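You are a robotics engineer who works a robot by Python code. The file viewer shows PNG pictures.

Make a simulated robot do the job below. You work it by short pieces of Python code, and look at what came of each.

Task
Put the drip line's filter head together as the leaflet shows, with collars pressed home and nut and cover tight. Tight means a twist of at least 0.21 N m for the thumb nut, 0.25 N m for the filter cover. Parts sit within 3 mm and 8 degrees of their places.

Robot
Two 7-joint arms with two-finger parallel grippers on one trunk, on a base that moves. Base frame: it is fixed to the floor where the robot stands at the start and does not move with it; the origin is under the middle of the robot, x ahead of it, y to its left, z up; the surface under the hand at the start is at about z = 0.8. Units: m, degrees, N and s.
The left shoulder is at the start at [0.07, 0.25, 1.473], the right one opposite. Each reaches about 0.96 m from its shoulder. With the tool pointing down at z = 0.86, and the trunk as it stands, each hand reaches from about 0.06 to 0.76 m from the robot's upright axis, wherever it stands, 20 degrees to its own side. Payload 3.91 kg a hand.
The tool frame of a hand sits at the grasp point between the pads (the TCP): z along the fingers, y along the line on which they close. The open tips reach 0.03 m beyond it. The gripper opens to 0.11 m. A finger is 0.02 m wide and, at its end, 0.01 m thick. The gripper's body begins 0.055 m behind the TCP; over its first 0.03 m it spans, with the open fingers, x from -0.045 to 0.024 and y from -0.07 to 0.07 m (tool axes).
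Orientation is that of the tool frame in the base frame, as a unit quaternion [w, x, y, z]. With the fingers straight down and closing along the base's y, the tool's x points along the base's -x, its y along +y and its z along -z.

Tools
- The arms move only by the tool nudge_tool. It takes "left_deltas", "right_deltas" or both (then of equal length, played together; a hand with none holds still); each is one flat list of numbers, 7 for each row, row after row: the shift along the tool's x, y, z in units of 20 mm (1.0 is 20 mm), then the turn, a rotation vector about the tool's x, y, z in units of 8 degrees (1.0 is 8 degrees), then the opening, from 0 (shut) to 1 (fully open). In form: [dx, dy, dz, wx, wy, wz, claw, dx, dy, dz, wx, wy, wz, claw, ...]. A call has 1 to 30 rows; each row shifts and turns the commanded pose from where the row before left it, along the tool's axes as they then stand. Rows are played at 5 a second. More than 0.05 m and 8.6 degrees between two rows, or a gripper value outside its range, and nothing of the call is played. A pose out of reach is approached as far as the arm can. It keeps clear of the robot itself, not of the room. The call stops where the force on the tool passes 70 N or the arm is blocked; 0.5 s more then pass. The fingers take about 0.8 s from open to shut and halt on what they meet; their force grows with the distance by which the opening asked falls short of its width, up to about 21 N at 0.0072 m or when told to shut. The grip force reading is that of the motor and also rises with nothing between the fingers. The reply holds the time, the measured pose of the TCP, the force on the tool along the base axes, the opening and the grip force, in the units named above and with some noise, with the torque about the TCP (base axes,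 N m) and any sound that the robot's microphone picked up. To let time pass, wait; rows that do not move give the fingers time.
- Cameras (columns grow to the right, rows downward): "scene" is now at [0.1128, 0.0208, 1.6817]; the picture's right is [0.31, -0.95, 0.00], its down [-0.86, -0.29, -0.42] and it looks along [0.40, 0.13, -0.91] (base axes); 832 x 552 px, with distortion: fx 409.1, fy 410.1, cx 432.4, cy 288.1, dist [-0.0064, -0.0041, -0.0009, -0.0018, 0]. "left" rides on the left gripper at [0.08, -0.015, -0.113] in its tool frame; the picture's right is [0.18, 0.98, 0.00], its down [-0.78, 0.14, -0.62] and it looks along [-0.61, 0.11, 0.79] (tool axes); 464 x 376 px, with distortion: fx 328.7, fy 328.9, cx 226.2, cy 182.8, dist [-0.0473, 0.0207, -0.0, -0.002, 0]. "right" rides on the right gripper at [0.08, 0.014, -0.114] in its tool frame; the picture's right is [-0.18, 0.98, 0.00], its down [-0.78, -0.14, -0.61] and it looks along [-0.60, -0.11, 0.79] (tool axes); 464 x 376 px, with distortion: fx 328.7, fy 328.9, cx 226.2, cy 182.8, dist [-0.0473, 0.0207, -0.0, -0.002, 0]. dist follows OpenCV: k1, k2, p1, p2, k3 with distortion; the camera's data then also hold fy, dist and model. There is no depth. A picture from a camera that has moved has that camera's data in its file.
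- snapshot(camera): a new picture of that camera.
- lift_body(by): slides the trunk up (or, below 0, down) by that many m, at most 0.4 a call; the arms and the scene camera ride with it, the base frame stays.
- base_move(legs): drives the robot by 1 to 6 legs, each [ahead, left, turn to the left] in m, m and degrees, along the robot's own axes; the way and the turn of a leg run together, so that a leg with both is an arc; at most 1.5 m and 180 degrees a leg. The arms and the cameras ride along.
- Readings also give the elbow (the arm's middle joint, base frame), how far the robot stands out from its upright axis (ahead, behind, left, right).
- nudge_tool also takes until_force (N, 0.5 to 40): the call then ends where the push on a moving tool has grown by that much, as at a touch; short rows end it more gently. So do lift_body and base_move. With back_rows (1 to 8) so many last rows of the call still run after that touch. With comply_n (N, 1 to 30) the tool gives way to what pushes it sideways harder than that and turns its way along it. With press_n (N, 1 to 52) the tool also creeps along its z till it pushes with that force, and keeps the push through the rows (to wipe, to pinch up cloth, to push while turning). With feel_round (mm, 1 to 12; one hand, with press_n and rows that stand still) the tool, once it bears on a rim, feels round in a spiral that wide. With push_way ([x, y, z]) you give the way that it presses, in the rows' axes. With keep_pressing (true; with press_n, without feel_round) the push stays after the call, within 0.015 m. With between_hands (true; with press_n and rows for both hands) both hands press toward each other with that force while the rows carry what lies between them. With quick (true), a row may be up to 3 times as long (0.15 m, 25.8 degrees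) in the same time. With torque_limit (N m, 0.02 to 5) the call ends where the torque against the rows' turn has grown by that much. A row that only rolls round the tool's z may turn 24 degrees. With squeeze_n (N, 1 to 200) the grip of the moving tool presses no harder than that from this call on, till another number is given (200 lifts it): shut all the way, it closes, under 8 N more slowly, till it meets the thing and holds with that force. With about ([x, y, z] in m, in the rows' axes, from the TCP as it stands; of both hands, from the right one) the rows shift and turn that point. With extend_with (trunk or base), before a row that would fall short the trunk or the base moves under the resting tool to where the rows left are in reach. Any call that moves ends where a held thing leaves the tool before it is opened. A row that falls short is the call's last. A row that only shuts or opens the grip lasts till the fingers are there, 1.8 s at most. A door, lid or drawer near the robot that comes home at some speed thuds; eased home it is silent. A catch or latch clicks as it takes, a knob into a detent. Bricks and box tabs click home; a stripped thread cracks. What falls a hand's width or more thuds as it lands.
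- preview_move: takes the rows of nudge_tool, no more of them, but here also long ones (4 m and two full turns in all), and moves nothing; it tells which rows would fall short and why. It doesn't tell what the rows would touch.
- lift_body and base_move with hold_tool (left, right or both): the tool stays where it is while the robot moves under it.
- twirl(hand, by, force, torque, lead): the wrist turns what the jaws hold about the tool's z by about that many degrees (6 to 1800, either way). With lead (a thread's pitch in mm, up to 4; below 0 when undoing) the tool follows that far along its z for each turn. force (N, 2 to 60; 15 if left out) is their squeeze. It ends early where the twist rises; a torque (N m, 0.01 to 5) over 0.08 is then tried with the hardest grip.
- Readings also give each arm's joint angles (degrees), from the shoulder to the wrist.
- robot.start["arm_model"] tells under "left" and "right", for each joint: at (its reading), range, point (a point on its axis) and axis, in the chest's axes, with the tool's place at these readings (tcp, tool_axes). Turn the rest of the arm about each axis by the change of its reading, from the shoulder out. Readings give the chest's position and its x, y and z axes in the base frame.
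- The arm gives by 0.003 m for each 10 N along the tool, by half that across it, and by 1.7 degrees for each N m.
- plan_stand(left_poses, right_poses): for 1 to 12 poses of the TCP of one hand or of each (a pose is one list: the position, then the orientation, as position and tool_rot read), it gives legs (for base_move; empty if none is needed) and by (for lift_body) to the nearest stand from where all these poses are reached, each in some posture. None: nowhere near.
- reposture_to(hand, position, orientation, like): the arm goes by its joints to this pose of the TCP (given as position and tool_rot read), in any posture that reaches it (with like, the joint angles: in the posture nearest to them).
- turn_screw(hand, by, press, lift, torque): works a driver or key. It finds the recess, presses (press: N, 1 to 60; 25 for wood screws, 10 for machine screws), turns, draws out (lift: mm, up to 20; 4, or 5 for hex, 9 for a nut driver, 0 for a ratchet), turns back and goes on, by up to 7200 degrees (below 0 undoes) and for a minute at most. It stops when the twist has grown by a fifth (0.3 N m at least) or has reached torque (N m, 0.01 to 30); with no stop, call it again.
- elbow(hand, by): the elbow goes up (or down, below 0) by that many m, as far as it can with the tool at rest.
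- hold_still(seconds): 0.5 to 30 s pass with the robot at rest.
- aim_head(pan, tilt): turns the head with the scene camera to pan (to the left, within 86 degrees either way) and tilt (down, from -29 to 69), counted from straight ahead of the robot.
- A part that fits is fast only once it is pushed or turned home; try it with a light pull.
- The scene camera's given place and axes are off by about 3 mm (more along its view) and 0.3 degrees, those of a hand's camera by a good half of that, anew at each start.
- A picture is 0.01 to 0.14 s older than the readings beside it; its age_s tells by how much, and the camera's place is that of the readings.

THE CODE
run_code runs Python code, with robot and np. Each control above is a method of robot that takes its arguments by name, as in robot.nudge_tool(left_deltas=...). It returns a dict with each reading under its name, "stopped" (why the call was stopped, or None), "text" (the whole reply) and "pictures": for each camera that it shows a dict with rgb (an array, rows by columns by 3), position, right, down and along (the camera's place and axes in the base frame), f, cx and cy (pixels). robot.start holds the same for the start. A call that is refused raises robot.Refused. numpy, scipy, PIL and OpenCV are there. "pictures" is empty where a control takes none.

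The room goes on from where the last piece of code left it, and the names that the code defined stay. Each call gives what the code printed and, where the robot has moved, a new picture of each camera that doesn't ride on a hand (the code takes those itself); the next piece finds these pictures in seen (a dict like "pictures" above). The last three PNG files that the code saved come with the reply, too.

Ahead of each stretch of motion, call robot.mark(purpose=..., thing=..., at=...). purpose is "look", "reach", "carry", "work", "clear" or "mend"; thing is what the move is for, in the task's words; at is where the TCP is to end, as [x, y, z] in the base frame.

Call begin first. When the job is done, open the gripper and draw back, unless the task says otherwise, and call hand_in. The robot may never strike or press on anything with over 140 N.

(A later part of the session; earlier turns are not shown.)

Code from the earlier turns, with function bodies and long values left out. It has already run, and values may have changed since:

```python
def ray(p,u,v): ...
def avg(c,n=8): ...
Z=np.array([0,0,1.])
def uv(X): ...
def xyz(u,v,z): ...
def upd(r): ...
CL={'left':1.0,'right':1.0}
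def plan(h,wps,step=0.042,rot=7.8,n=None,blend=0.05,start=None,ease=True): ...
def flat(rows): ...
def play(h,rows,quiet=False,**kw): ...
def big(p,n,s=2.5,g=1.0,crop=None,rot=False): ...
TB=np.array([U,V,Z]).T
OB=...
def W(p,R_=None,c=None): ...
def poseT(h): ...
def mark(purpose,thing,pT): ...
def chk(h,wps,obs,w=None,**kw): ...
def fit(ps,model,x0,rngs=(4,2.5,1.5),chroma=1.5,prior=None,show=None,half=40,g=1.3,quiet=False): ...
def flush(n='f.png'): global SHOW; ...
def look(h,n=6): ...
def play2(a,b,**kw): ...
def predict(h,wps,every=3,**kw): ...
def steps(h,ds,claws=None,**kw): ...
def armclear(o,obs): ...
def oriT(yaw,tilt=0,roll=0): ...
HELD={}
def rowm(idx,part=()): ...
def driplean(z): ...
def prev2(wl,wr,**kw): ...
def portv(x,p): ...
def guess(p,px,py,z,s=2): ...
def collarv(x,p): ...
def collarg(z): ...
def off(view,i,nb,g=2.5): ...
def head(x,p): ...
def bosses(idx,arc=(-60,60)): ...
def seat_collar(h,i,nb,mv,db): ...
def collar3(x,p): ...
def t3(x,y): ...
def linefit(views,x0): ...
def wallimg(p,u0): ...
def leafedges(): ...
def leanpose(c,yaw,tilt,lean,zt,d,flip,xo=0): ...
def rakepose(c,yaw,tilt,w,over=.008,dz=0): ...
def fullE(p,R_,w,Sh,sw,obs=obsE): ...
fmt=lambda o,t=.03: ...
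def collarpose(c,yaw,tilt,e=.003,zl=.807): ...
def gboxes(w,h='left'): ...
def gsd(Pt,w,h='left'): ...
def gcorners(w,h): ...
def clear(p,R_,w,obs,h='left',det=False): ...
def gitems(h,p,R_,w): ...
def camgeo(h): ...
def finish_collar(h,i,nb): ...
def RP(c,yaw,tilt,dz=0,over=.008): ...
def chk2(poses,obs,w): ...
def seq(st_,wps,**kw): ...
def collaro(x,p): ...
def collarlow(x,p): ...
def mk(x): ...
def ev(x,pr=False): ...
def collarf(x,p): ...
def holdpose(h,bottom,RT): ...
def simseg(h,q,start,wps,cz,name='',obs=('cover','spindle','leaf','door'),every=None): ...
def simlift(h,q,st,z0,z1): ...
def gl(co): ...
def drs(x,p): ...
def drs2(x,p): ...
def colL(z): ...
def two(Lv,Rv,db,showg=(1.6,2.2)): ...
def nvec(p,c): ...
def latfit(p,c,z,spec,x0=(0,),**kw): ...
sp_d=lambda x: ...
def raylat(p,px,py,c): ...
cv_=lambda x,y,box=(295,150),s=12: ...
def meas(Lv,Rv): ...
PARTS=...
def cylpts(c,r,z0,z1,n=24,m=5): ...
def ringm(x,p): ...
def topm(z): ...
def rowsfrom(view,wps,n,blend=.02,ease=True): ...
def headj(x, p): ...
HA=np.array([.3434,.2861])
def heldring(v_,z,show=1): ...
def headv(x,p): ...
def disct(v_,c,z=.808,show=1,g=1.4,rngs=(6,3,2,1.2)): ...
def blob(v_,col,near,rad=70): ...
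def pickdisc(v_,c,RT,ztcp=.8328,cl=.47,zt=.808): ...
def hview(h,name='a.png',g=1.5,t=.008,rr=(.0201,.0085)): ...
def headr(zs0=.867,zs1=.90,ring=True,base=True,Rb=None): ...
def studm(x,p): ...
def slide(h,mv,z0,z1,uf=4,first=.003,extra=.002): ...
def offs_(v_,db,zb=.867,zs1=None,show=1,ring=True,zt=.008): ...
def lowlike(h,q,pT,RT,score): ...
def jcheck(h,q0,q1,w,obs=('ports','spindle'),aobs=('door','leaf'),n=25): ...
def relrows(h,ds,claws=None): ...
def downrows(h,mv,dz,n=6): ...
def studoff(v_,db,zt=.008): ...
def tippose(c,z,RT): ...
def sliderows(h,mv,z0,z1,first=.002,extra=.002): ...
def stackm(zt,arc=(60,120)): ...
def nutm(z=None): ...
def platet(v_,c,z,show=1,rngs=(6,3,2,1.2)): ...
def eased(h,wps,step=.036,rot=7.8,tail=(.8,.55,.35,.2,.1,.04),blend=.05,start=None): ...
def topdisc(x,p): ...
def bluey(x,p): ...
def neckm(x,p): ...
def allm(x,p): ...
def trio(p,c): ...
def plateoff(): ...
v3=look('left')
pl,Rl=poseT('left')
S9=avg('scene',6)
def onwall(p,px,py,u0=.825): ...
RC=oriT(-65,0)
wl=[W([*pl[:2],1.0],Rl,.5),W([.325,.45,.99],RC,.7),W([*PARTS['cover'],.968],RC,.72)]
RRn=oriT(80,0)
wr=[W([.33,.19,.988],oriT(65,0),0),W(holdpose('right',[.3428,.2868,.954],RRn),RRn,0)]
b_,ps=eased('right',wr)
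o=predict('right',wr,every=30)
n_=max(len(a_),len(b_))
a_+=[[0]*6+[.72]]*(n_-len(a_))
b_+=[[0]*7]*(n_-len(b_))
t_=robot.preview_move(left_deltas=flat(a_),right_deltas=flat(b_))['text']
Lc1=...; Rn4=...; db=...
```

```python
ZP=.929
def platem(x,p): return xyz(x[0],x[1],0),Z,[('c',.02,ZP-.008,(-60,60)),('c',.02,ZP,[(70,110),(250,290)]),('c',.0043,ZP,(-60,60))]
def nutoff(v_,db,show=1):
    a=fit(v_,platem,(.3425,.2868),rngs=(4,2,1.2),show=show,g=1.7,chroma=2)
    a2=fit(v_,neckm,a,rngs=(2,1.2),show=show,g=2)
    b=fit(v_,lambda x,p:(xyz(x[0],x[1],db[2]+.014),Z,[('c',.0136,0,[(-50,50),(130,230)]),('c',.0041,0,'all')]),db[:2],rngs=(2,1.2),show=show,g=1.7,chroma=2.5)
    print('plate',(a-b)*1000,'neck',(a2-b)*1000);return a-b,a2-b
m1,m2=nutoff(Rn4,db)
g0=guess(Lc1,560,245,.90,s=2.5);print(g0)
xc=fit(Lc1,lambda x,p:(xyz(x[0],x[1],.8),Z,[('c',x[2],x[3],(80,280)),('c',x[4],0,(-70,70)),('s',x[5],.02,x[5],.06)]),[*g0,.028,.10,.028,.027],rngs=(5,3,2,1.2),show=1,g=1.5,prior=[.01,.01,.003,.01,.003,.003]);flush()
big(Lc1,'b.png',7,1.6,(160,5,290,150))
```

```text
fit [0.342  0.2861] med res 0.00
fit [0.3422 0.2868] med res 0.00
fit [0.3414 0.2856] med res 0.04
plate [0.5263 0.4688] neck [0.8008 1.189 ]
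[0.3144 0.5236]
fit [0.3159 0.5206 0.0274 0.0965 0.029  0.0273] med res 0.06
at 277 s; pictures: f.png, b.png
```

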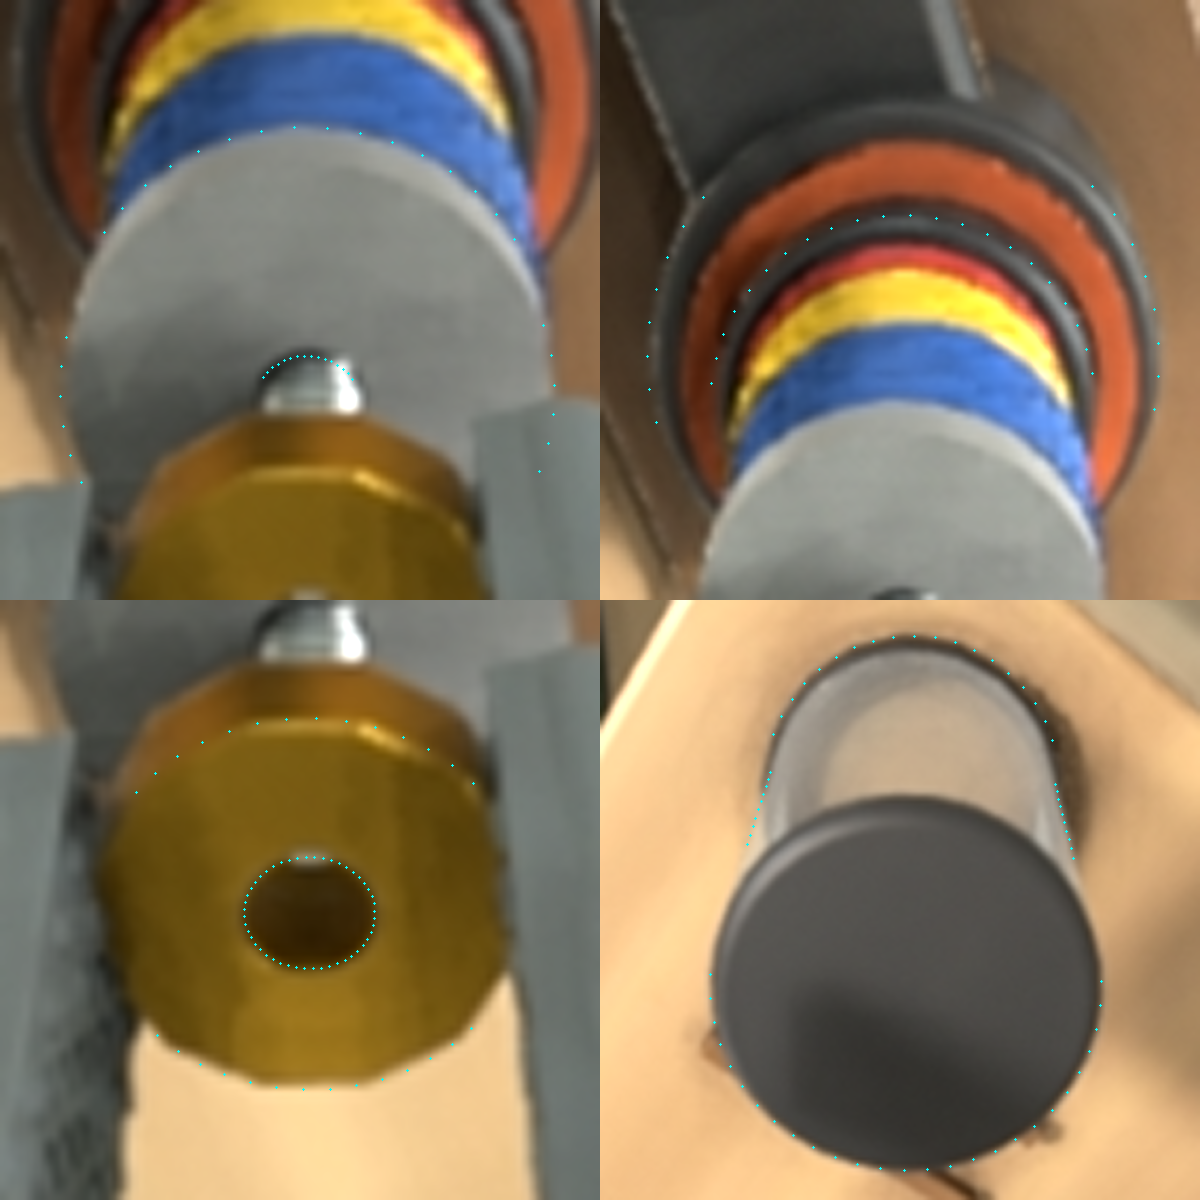

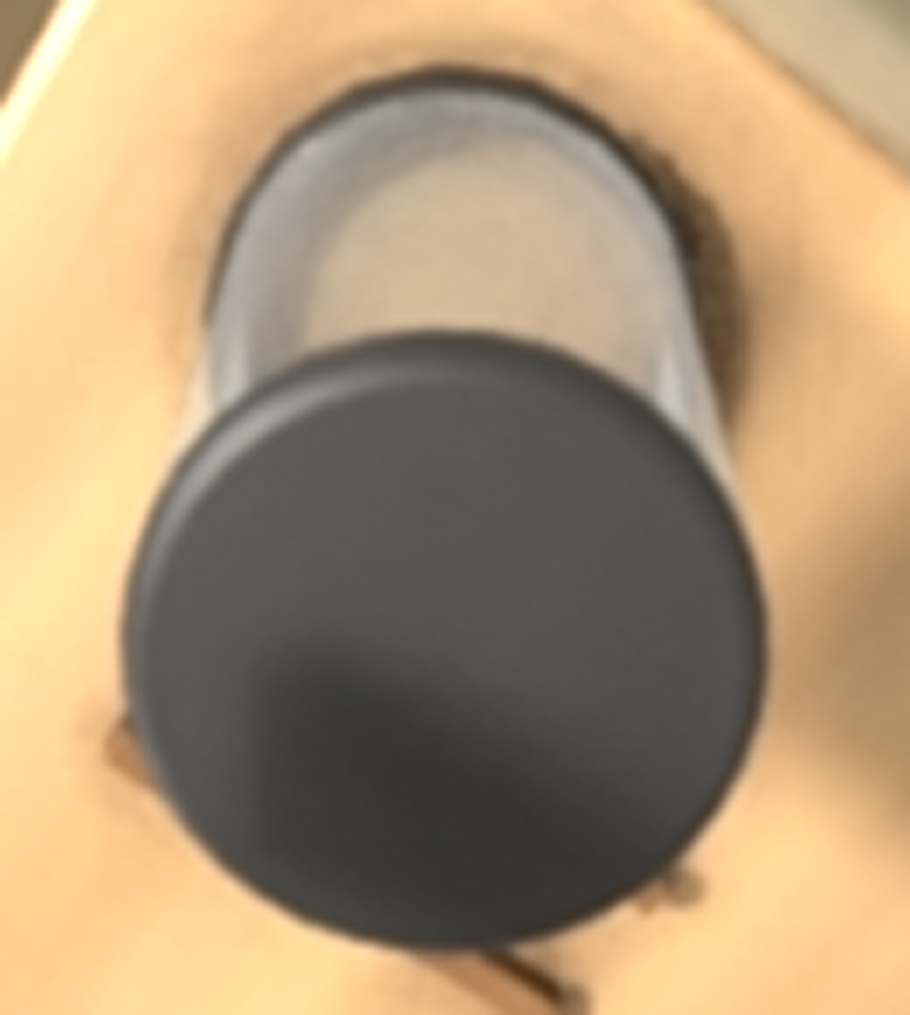

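```python
r=steps('right',[[.0004,.0005,-.002],[0,0,-.002],[0,0,-.001],[0,0,-.0005]],until_force=3)
Rn5,db=hview('right',t=.014,rr=(.0136,.0041));m1,m2=nutoff(Rn5,db);flush()
```

```text
t=278.4 stopped=None
 right uvz=[0.3415 0.2861 0.981 ] tilt=0.1 F=[0.2, 0.0, -0.5] T=[0.0, -0.03, -0.01] w=0.0255 g=20.9 q=[51.7, -1.1, -86.4, 98.9, 52.1, -98.8, 15.6]
  | right joints allow a turn about the tool's z of: [170.0, -200.0]
bottom [0.3409 0.2863 0.9481]
fit [0.3413 0.2863] med res 0.02
fit [0.3412 0.2863] med res 0.00
fit [0.3409 0.2865] med res 0.05
plate [ 0.4578 -0.2446] neck [ 0.3277 -0.2055]
at 278 s; pictures: scene, a.png, f.png
```

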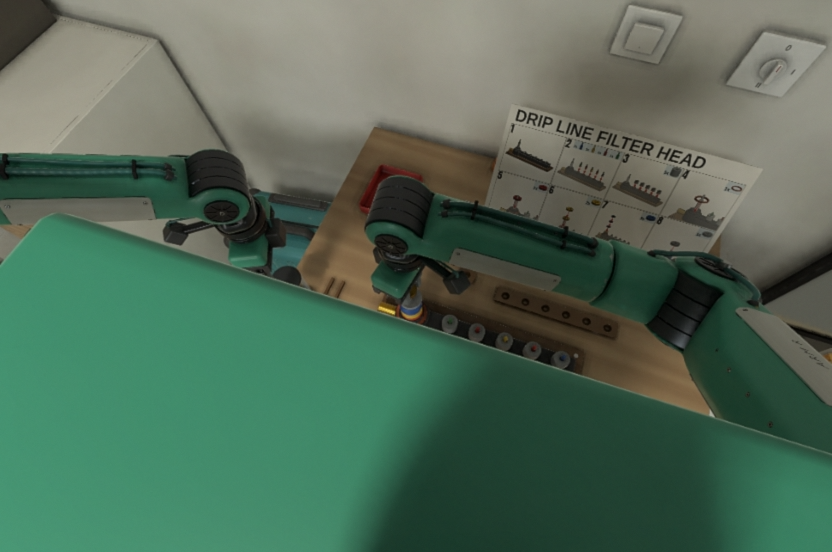

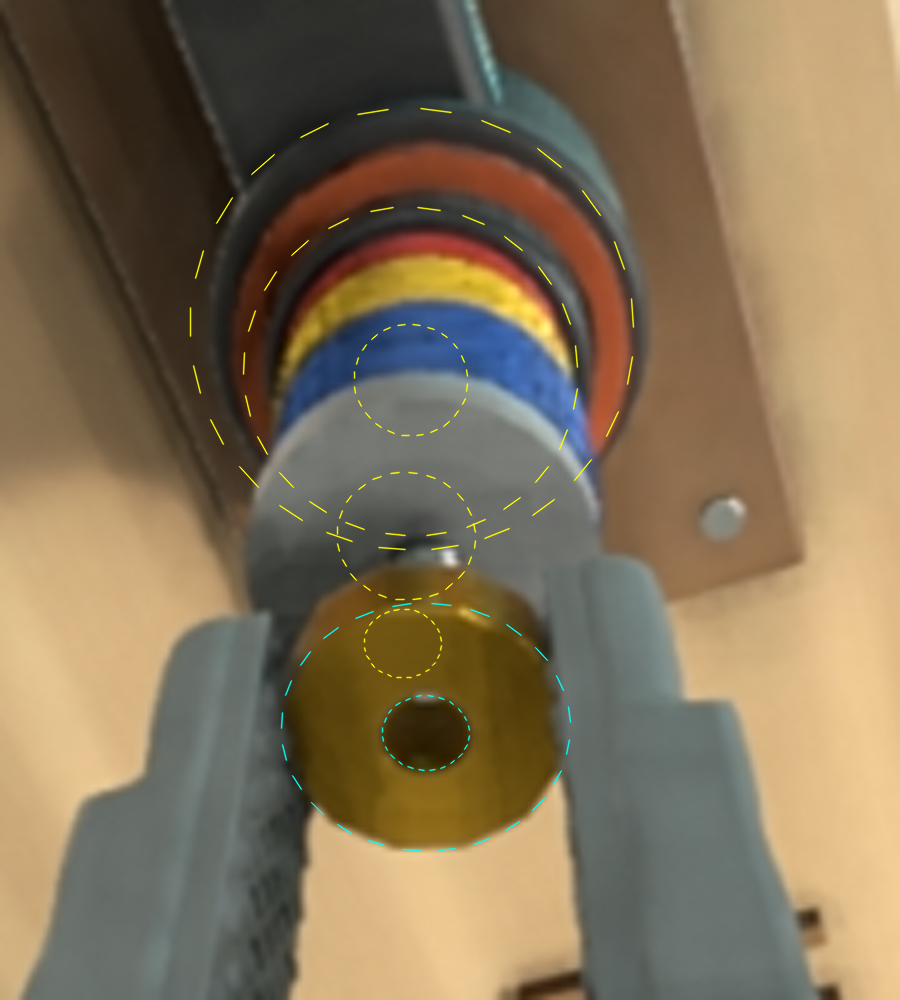

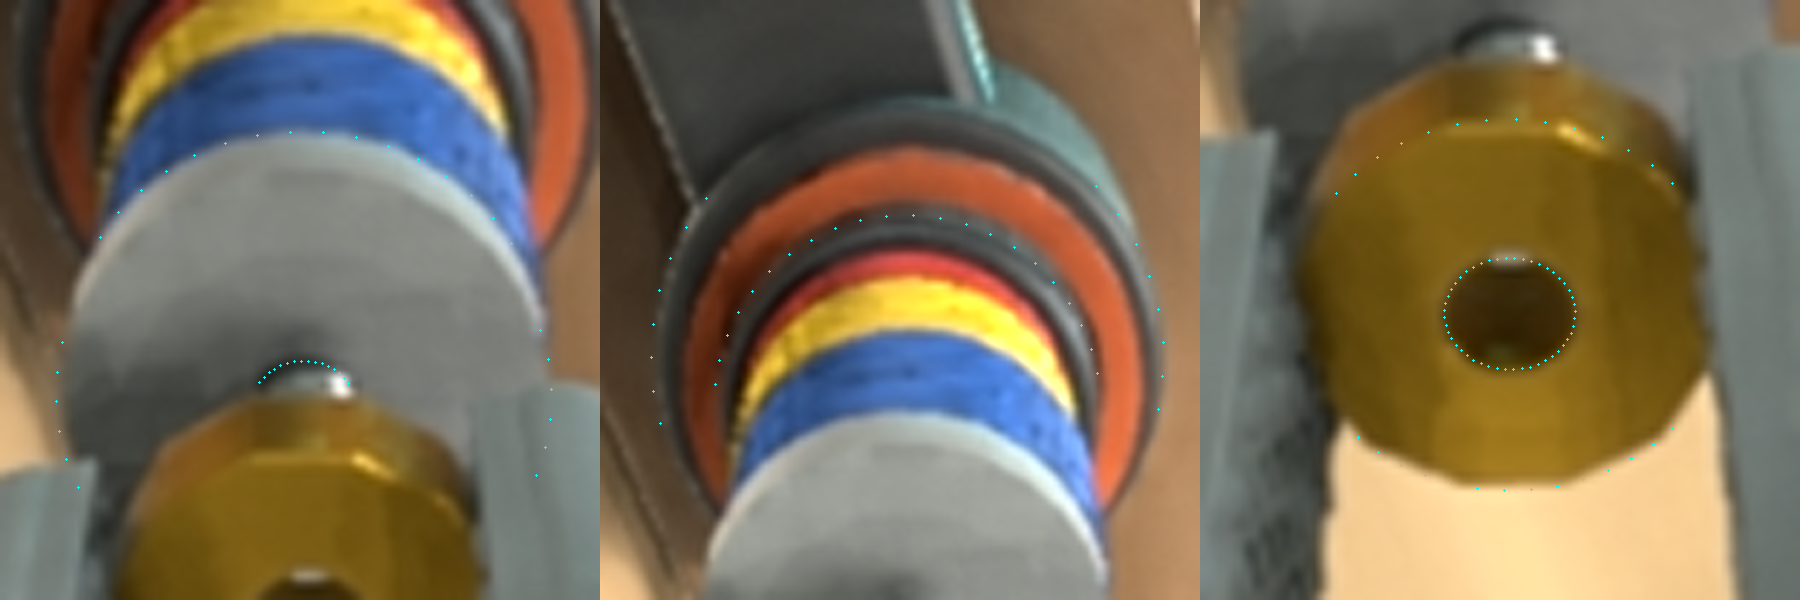

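```python
r=steps('right',[[.0002,-.0001,-.002]]+[[0,0,-.002]]*9,until_force=3)
print(r['text'])
Rn6,db=hview('right',t=.014,rr=(.0136,.0041));big(Rn6,'b.png',8,1.8,(170,70,290,190))
```

```text
t=280.3 stopped=stopped in row 7 (right hand): the force on the tool changed by as much as was asked; the commanded pose now lies on the row's line, as far along as the tool got
 right uvz=[0.3423 0.286  0.9709] tilt=0.0 F=[-1.5, -0.1, -1.4] T=[0.01, 0.05, 0.03] w=0.0255 g=20.8 q=[51.1, -0.8, -87.0, 98.1, 51.5, -97.8, 15.1]
  | right joints allow a turn about the tool's z of: [180.0, -200.0]
  | stopped in row 7 (right hand): the force on the tool changed by as much as was asked; the commanded pose now lies on the row's line, as far along as the tool got
time_s: 280.3
left_position: [0.2454, 0.5611, 0.9664]
left_tool_rot: [0.001, 0.48, 0.877, -0.003]
left_wrist_force: [0.4, -0.5, -0.5]
left_ft_torque: [0.0, -0.01, 0.02]
left_gripper_width: 0.0789
left_finger_force: 0.1
left_joint angles: [31.5, 80.8, -68.4, 128.7, 59.2, -68.0, -12.7]
left_elbow: [-0.0085, 0.7858, 1.3041]
right_position: [0.3025, 0.3282, 0.9705]
right_tool_rot: [0.0, -0.692, 0.722, 0.0]
right_wrist_force: [-1.5, -0.1, -1.4]
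right_ft_torque: [0.01, 0.05, 0.03]
right_gripper_width: 0.0255
right_finger_force: 20.8
right_joint angles: [51.1, -0.8, -87.0, 98.1, 51.5, -97.8, 15.1]
right_elbow: [0.367, -0.0376, 1.126]
right joints allow a turn about the tool's z of: [180.0, -200.0]
trunk travel left (down, up): [-0.809, 0.131]
robot x, y, heading: [-0.0421, 0.1328, 7.5]
stands out: [0.46, 0.29, 0.721, 0.307]
chest position: [-0.0397, 0.1366, 1.3735]
chest axes: [[0.9912, 0.1321, -0.0026], [-0.1322, 0.9912, -0.0022], [0.0023, 0.0025, 1.0]]
head pan, tilt: [18.3, 65.1]
stopped in row 7 (right hand): the force on the tool changed by as much as was asked; the commanded pose now lies on the row's line, as far along as the tool got
bottom [0.3418 0.2862 0.9382]
at 280 s; pictures: scene, a.png, b.png
```

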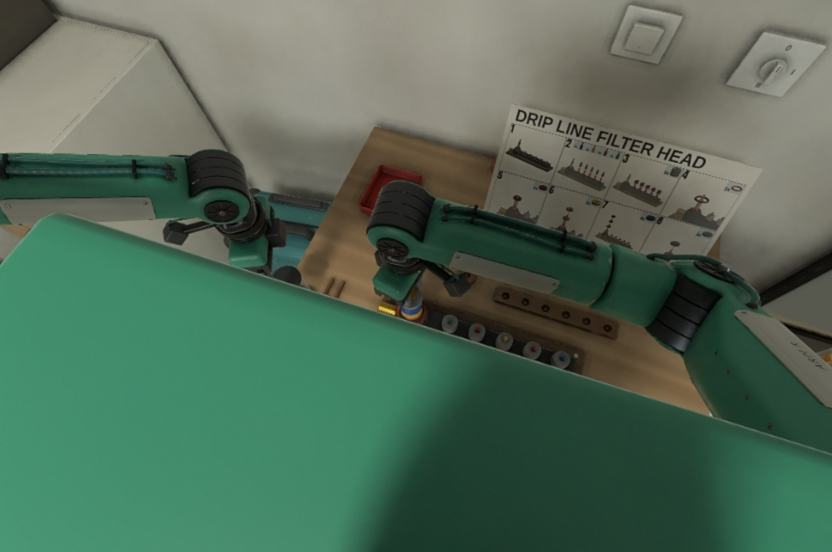

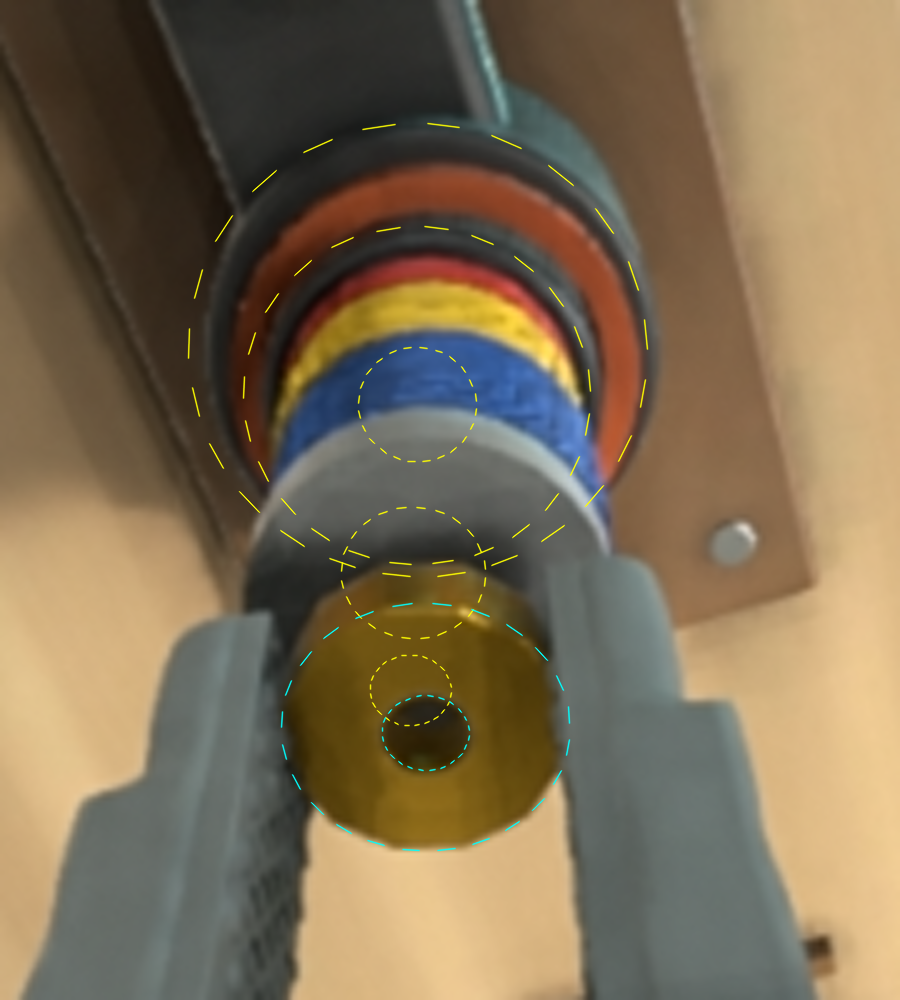

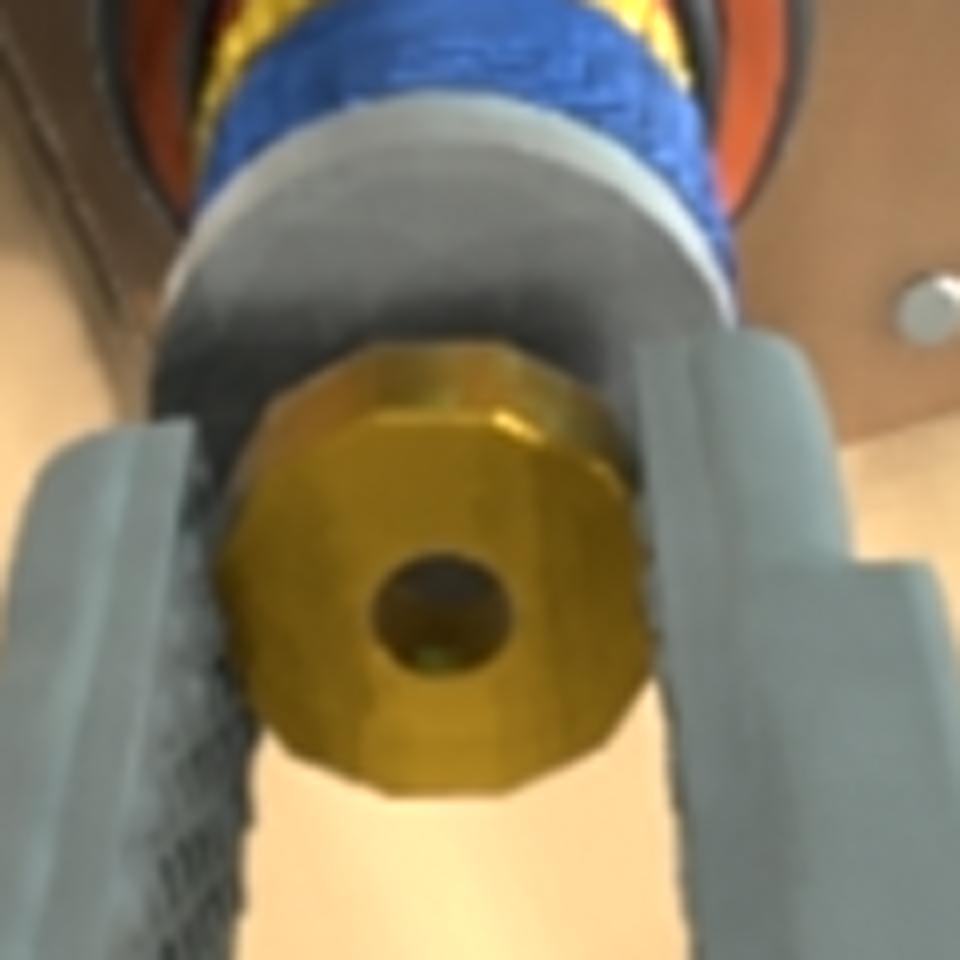

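```python
mark('work','screw the thumb nut down',uv(Rn6['tp'])+[0,0,-.009])
rows=relrows('right',[[-.0003,0,0],[0,0,0],[0,0,0],[0,0,0]])
r=play('right',rows,press_n=4)
Rn7=look('right');db=uv(Rn7['tp']+Rn7['tR']@HELD['right']);print(db);big(Rn7,'b.png',8,1.8,(170,70,290,190))
```

```text
t=281.4 stopped=None
 right uvz=[0.3421 0.2845 0.9675] tilt=0.2 F=[-5.1, -0.8, 0.1] T=[-0.04, 0.15, 0.0] w=0.0256 g=21.1 q=[50.9, -0.9, -87.1, 97.6, 51.5, -97.5, 14.8]
  | left_mean force: [-0.08, 0.21, -0.16]
  | right_mean force: [-3.94, -1.98, 0.38]
  | right joints allow a turn about the tool's z of: [140.0, -200.0]
[0.3422 0.2851 0.9347]
at 281 s; pictures: scene, b.png
```

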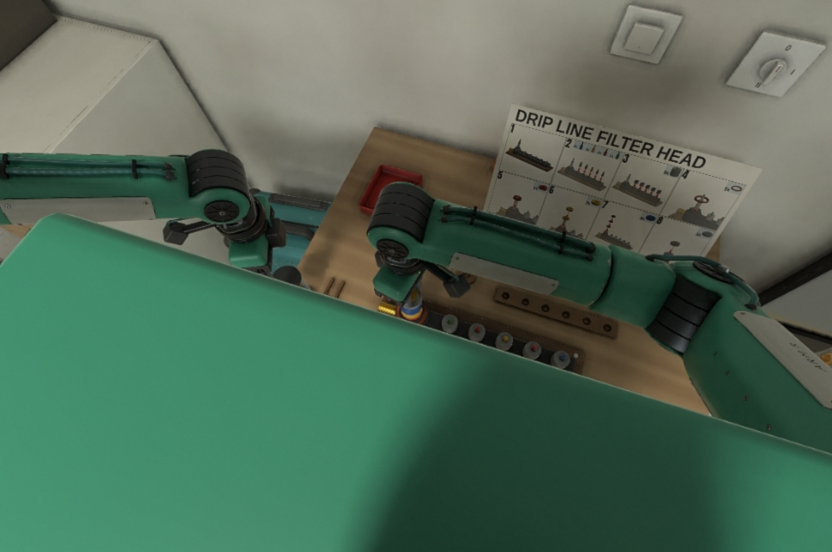

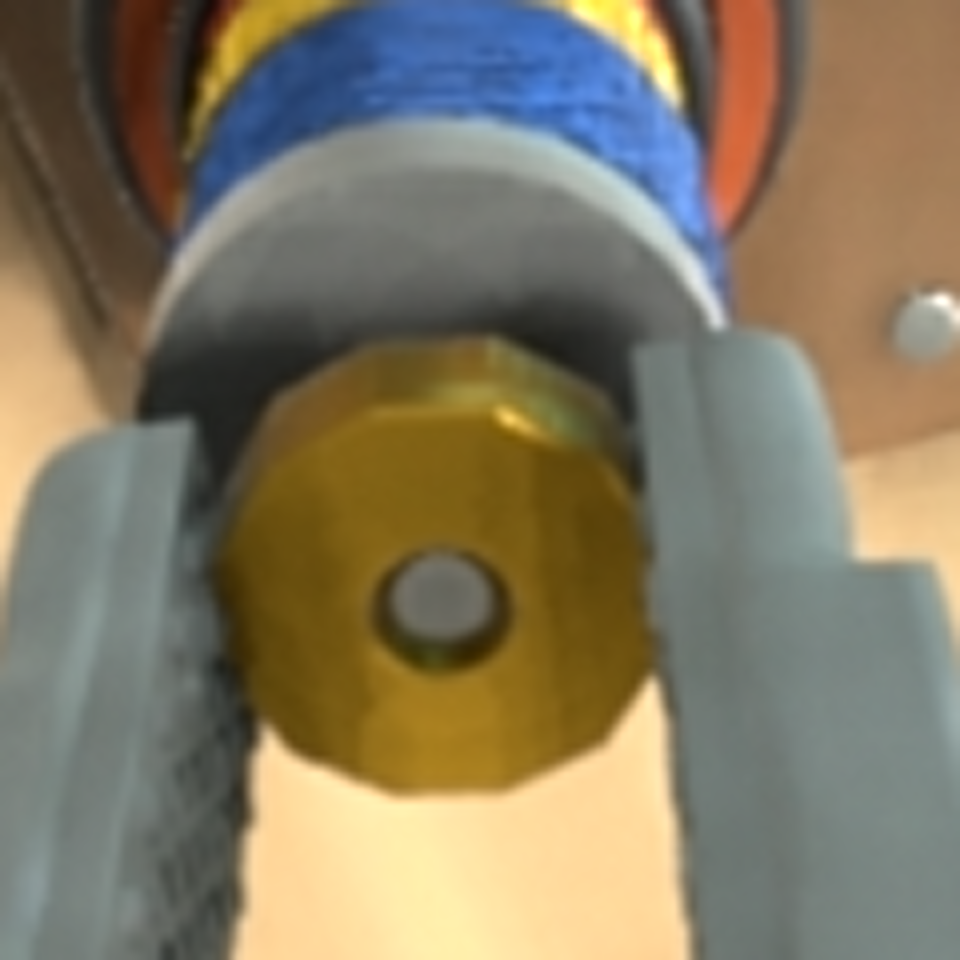

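```python
rows=relrows('right',[[-.0008,-.0001,0]]+[[0,0,0]]*4)
r=play('right',rows,press_n=4)
Rn8=look('right');db=uv(Rn8['tp']+Rn8['tR']@HELD['right']);print(db);big(Rn8,'b.png',8,1.8,(170,70,290,190))
```

```text
t=282.6 stopped=None
 right uvz=[0.3421 0.2846 0.9675] tilt=0.2 F=[-2.7, -4.1, 3.0] T=[-0.08, 0.09, 0.05] w=0.0255 g=21.1 q=[50.9, -1.0, -87.2, 97.5, 51.5, -97.6, 14.8]
  | left_mean force: [0.36, 0.0, 0.02]
  | right_mean force: [-3.11, -3.46, 4.02]
  | right joints allow a turn about the tool's z of: [140.0, -200.0]
[0.3422 0.2852 0.9346]
at 283 s; pictures: scene, b.png
```

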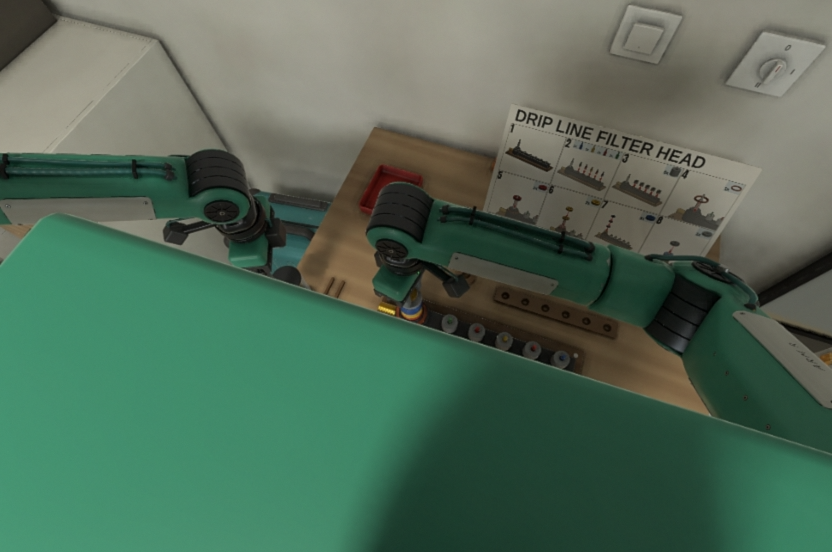

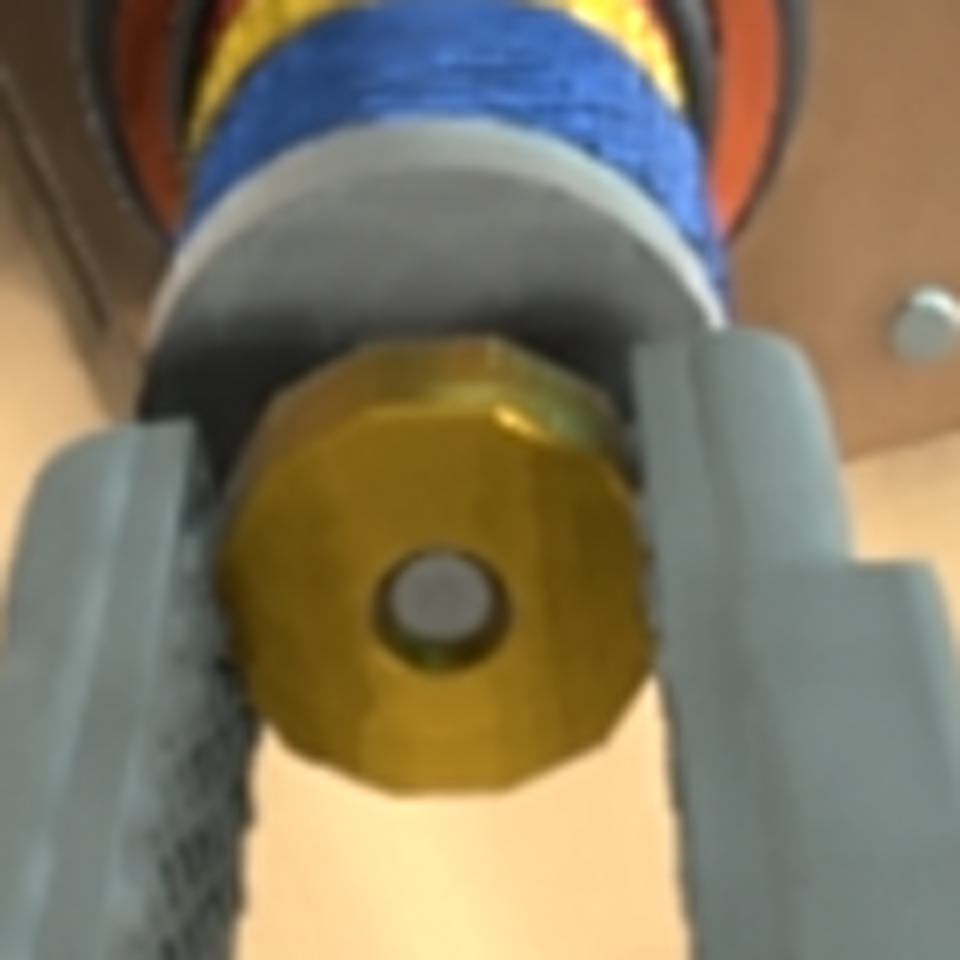

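```python
rows=relrows('right',[[-.0012,-.001,0]])+[[0,0,0,0,0,x_/8,0] for x_ in (10,18,20,20,20,20,12)]+[[0]*7]*2
r=play('right',rows,press_n=4,torque_limit=.15);print(r['text'].split('head pan')[1])
Rn9=look('right');db=uv(Rn9['tp']+Rn9['tR']@HELD['right']);print(db);big(Rn9,'b.png',8,1.8,(170,70,290,190))
def nutgap(v_,show=1):
    db=uv(v_['tp']+v_['tR']@HELD['right'])
    b=fit(v_,lambda x,p:(xyz(x[0],x[1],db[2]+.014),Z,[('c',.0136,0,[(-50,50),(130,230)]),('c',.0041,0,'all')]),db[:2],rngs=(4,2,1.2),show=show,g=1.7,chroma=2.5,quiet=True)
    a=fit(v_,lambda x,p:(xyz(b[0],b[1],x[0]),Z,[('c',.02,-.008,(-55,55))]),[ZP],rngs=(4,2,1.2),show=show,g=1.7,chroma=2.5,quiet=True)
    print('nut bottom above plate (mm)',round((db[2]-a[0])*1000,2))
nutgap(Rn8);nutgap(Rn9);flush()
```

```text
t=284.9 stopped=None
 right uvz=[0.341  0.2871 0.9668] tilt=0.2 F=[-0.3, 8.5, 1.0] T=[0.02, 0.0, 0.01] w=0.0255 g=20.9 q=[26.3, -7.1, -64.4, 98.0, 22.4, -113.9, 112.7]
  | left_mean force: [-0.22, -0.25, 0.0]
  | right_mean force: [0.14, 7.16, 3.57]
  | right joints allow a turn about the tool's z of: [10.0, -320.0]
, tilt: [18.3, 65.1]
[0.3412 0.2876 0.934 ]
nut bottom above plate (mm) 4.06
nut bottom above plate (mm) 1.07
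at 285 s; pictures: scene, b.png, f.png
```

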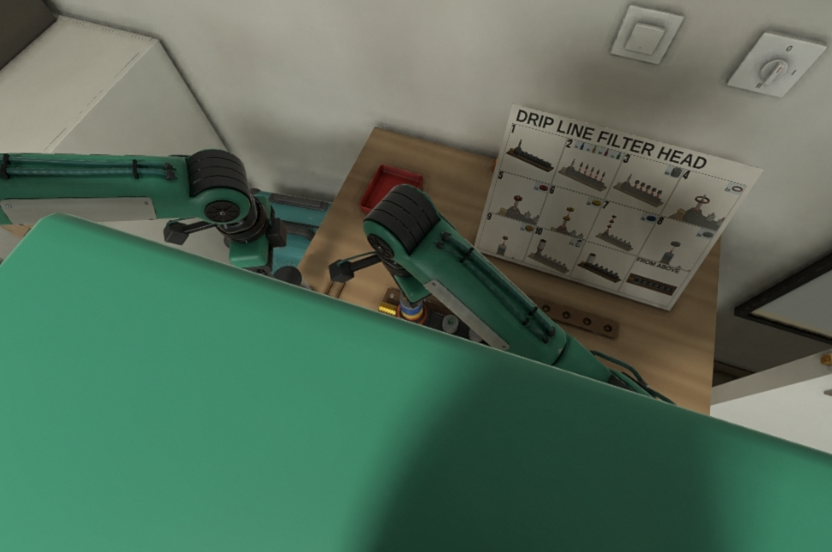

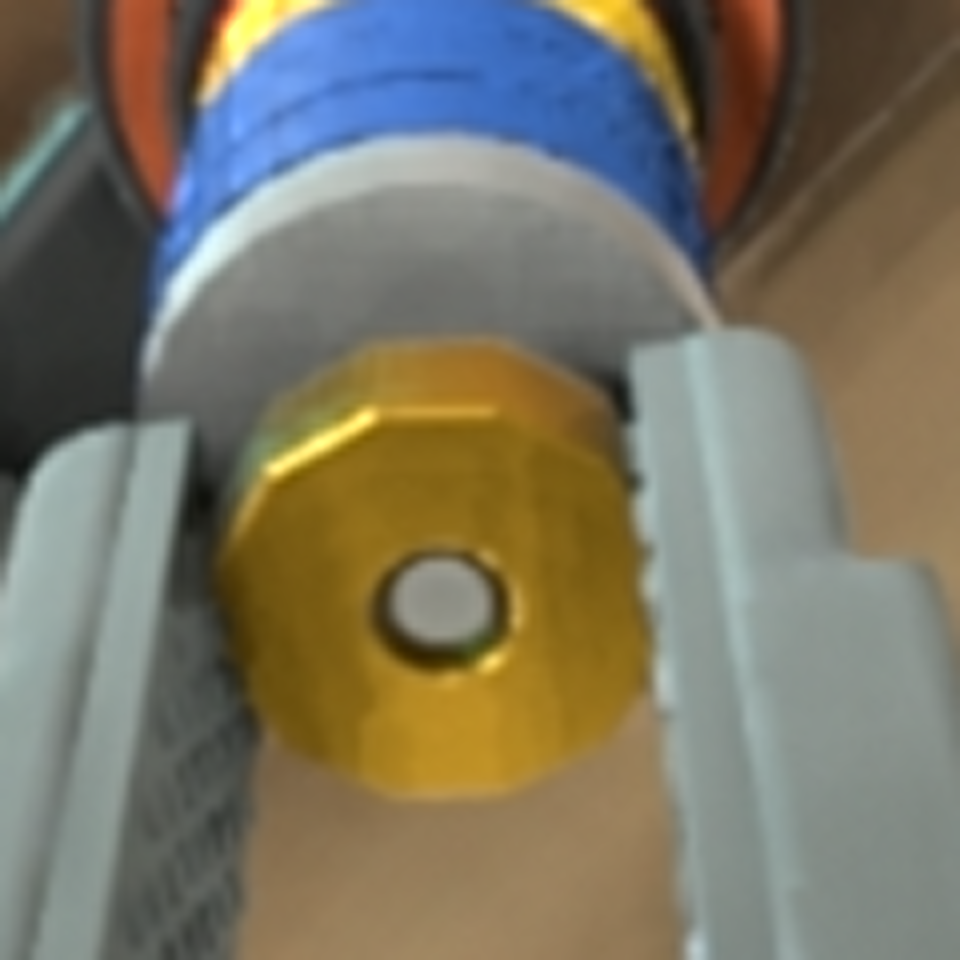

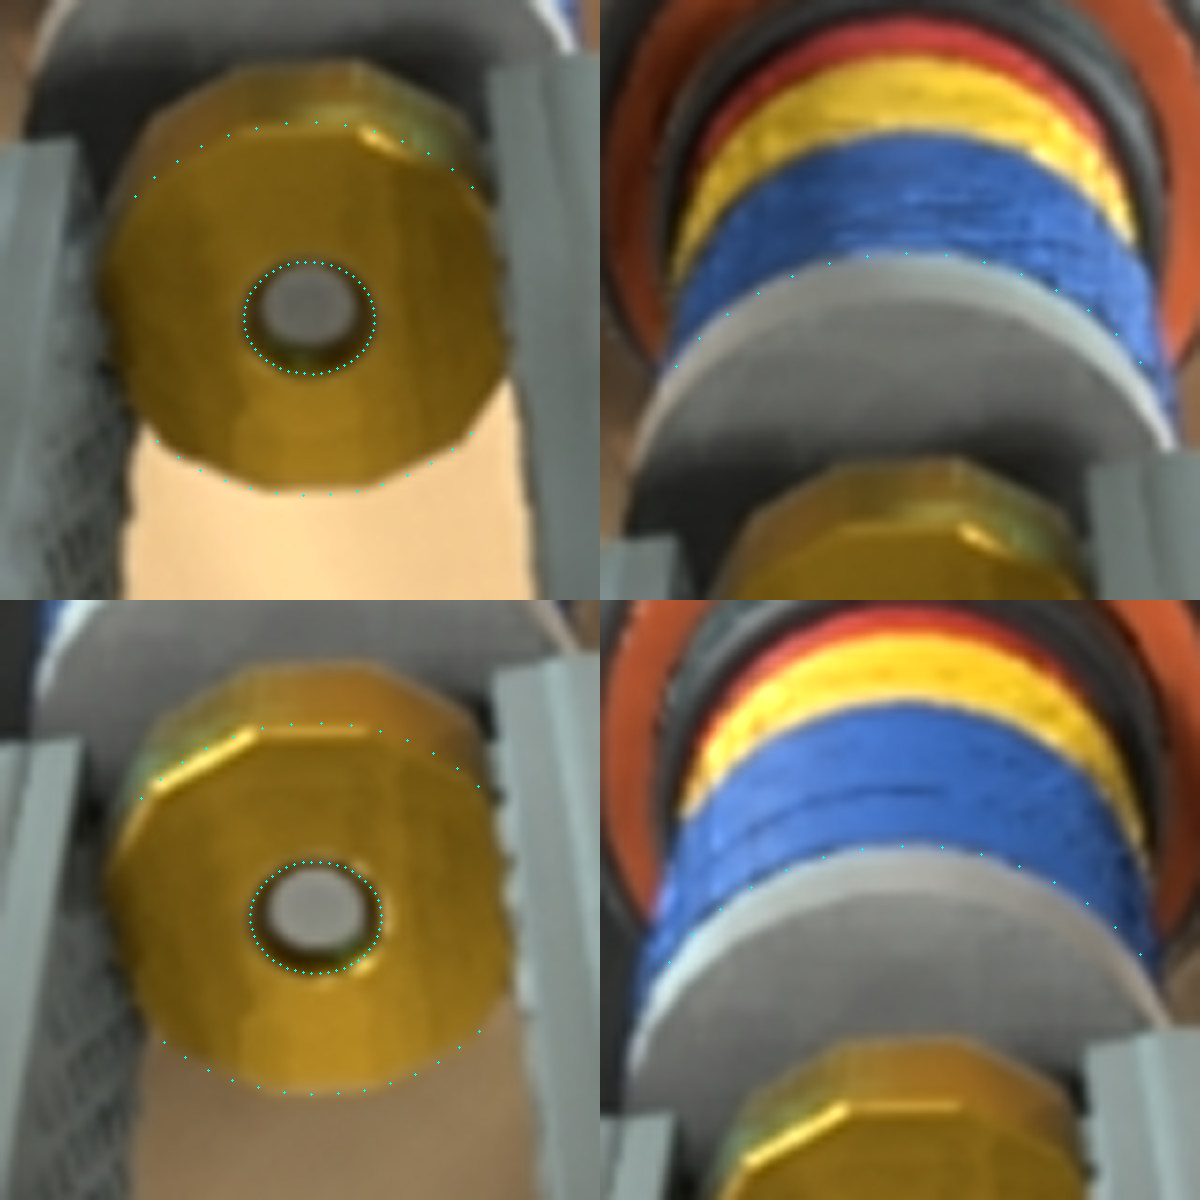

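```python
r=upd(robot.twirl(hand='right',by=1260,force=15,torque=0.28,lead=1.5));print(r['text']);CL['right']=r['right_gripper_width']/.11
Rn10=look('right');print(uv(Rn10['tp']));big(Rn10,'b.png',8,1.8,(170,70,290,190))
```

```text
time_s: 351.1
left_position: [0.2472, 0.5617, 0.9682]
left_tool_rot: [0.001, 0.48, 0.877, -0.003]
left_wrist_force: [-0.3, 0.7, -0.5]
left_mean force: [0.07, 0.19, 0.17]
left_ft_torque: [0.03, 0.0, 0.01]
left_gripper_width: 0.0789
left_finger_force: 0.0
left_joint angles: [31.6, 80.8, -68.3, 128.7, 59.3, -68.1, -12.7]
left_elbow: [-0.0085, 0.7858, 1.3041]
right_position: [0.3013, 0.3293, 0.964]
right_tool_rot: [-0.001, 0.206, 0.979, -0.003]
right_wrist_force: [-0.7, 0.8, 0.1]
right_mean force: [-0.62, 0.14, 0.32]
right_ft_torque: [-0.02, 0.03, -0.02]
right_gripper_width: 0.0395
right_finger_force: 0.1
right_joint angles: [24.0, -8.5, -62.2, 97.2, 19.2, -115.0, 100.7]
right_elbow: [0.2153, -0.0073, 1.0185]
trunk travel left (down, up): [-0.808, 0.132]
robot x, y, heading: [-0.0421, 0.1328, 7.5]
stands out: [0.42, 0.29, 0.721, 0.314]
chest position: [-0.0405, 0.1371, 1.3725]
chest axes: [[0.9912, 0.1321, -0.0023], [-0.1321, 0.9912, -0.0022], [0.002, 0.0025, 1.0]]
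head pan, tilt: [18.3, 65.1]
fingers rolled: 1070.0
strokes: 7
[0.3425 0.2862 0.9648]
at 351 s; pictures: scene, b.png
```

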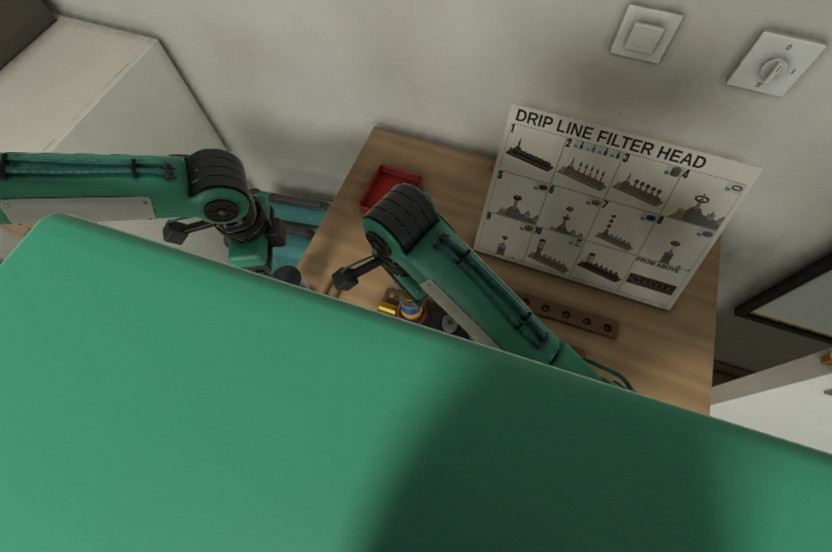

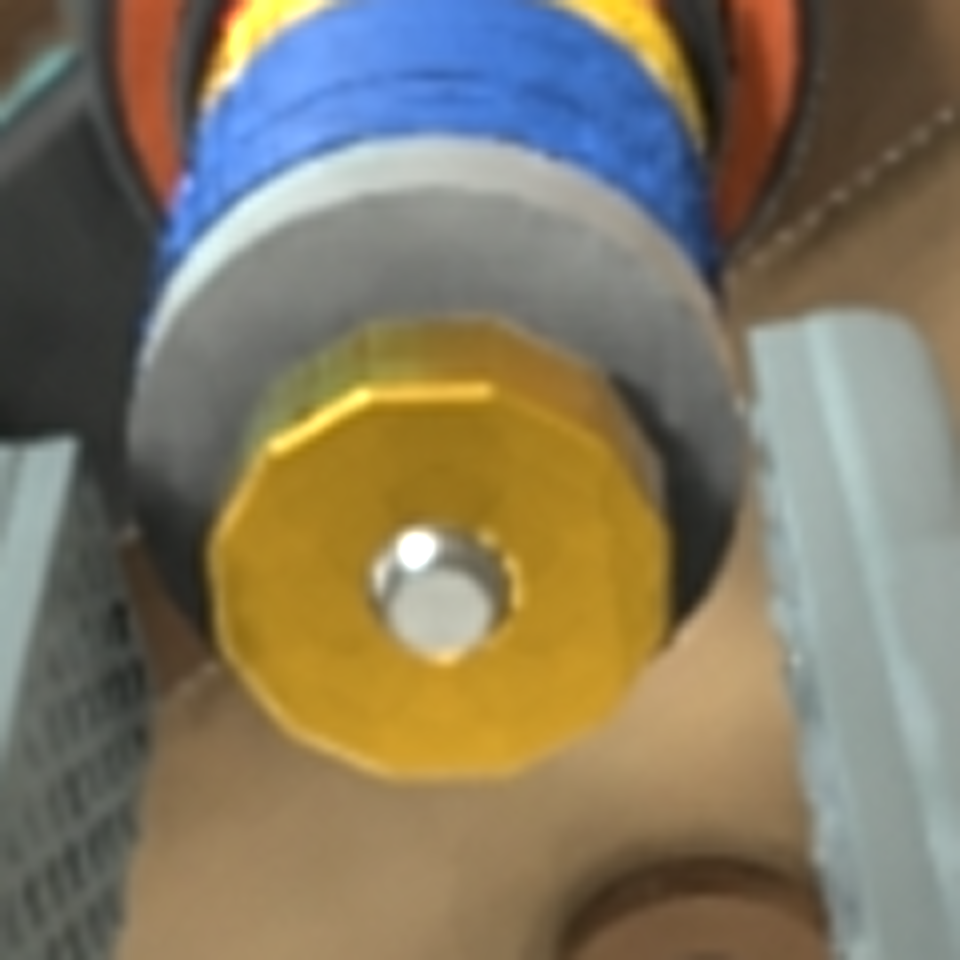

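```python
print(r['stopped'],[k for k in r if k not in ('pictures','text')][-6:])
r=upd(robot.twirl(hand='right',by=540,force=15,torque=0.28,lead=1.25));print(r['stopped']);print(r['text'].split('left_elbow')[1]);CL['right']=r['right_gripper_width']/.11
Rn11=look('right');print(uv(Rn11['tp']));big(Rn11,'b.png',8,1.8,(170,70,290,190))
```

```text
None ['stands out', 'chest position', 'chest axes', 'head pan, tilt', 'fingers rolled', 'strokes']
the twist at the wrist rose to the torque asked for
: [-0.0085, 0.7851, 1.3037]
right_position: [0.3022, 0.3284, 0.965]
right_tool_rot: [-0.005, -0.419, 0.908, -0.002]
right_wrist_force: [-0.2, 0.0, 0.5]
right_mean force: [-0.64, 0.12, -0.18]
right_ft_torque: [-0.01, 0.01, 0.02]
right_gripper_width: 0.0402
right_finger_force: 0.1
right_joint angles: [52.7, -1.0, -88.9, 97.2, 53.4, -96.1, 53.8]
right_elbow: [0.372, -0.0388, 1.133]
trunk travel left (down, up): [-0.807, 0.133]
robot x, y, heading: [-0.0421, 0.1328, 7.5]
stands out: [0.467, 0.29, 0.721, 0.308]
chest position: [-0.0394, 0.1364, 1.3725]
chest axes: [[0.9912, 0.1321, -0.0028], [-0.1321, 0.9912, -0.0021], [0.0025, 0.0024, 1.0]]
head pan, tilt: [18.3, 65.1]
fingers rolled: 247.0
strokes: 4
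stopped: the twist at the wrist rose to the torque asked for
[0.3423 0.2863 0.9648]
at 387 s; pictures: scene, b.png
```

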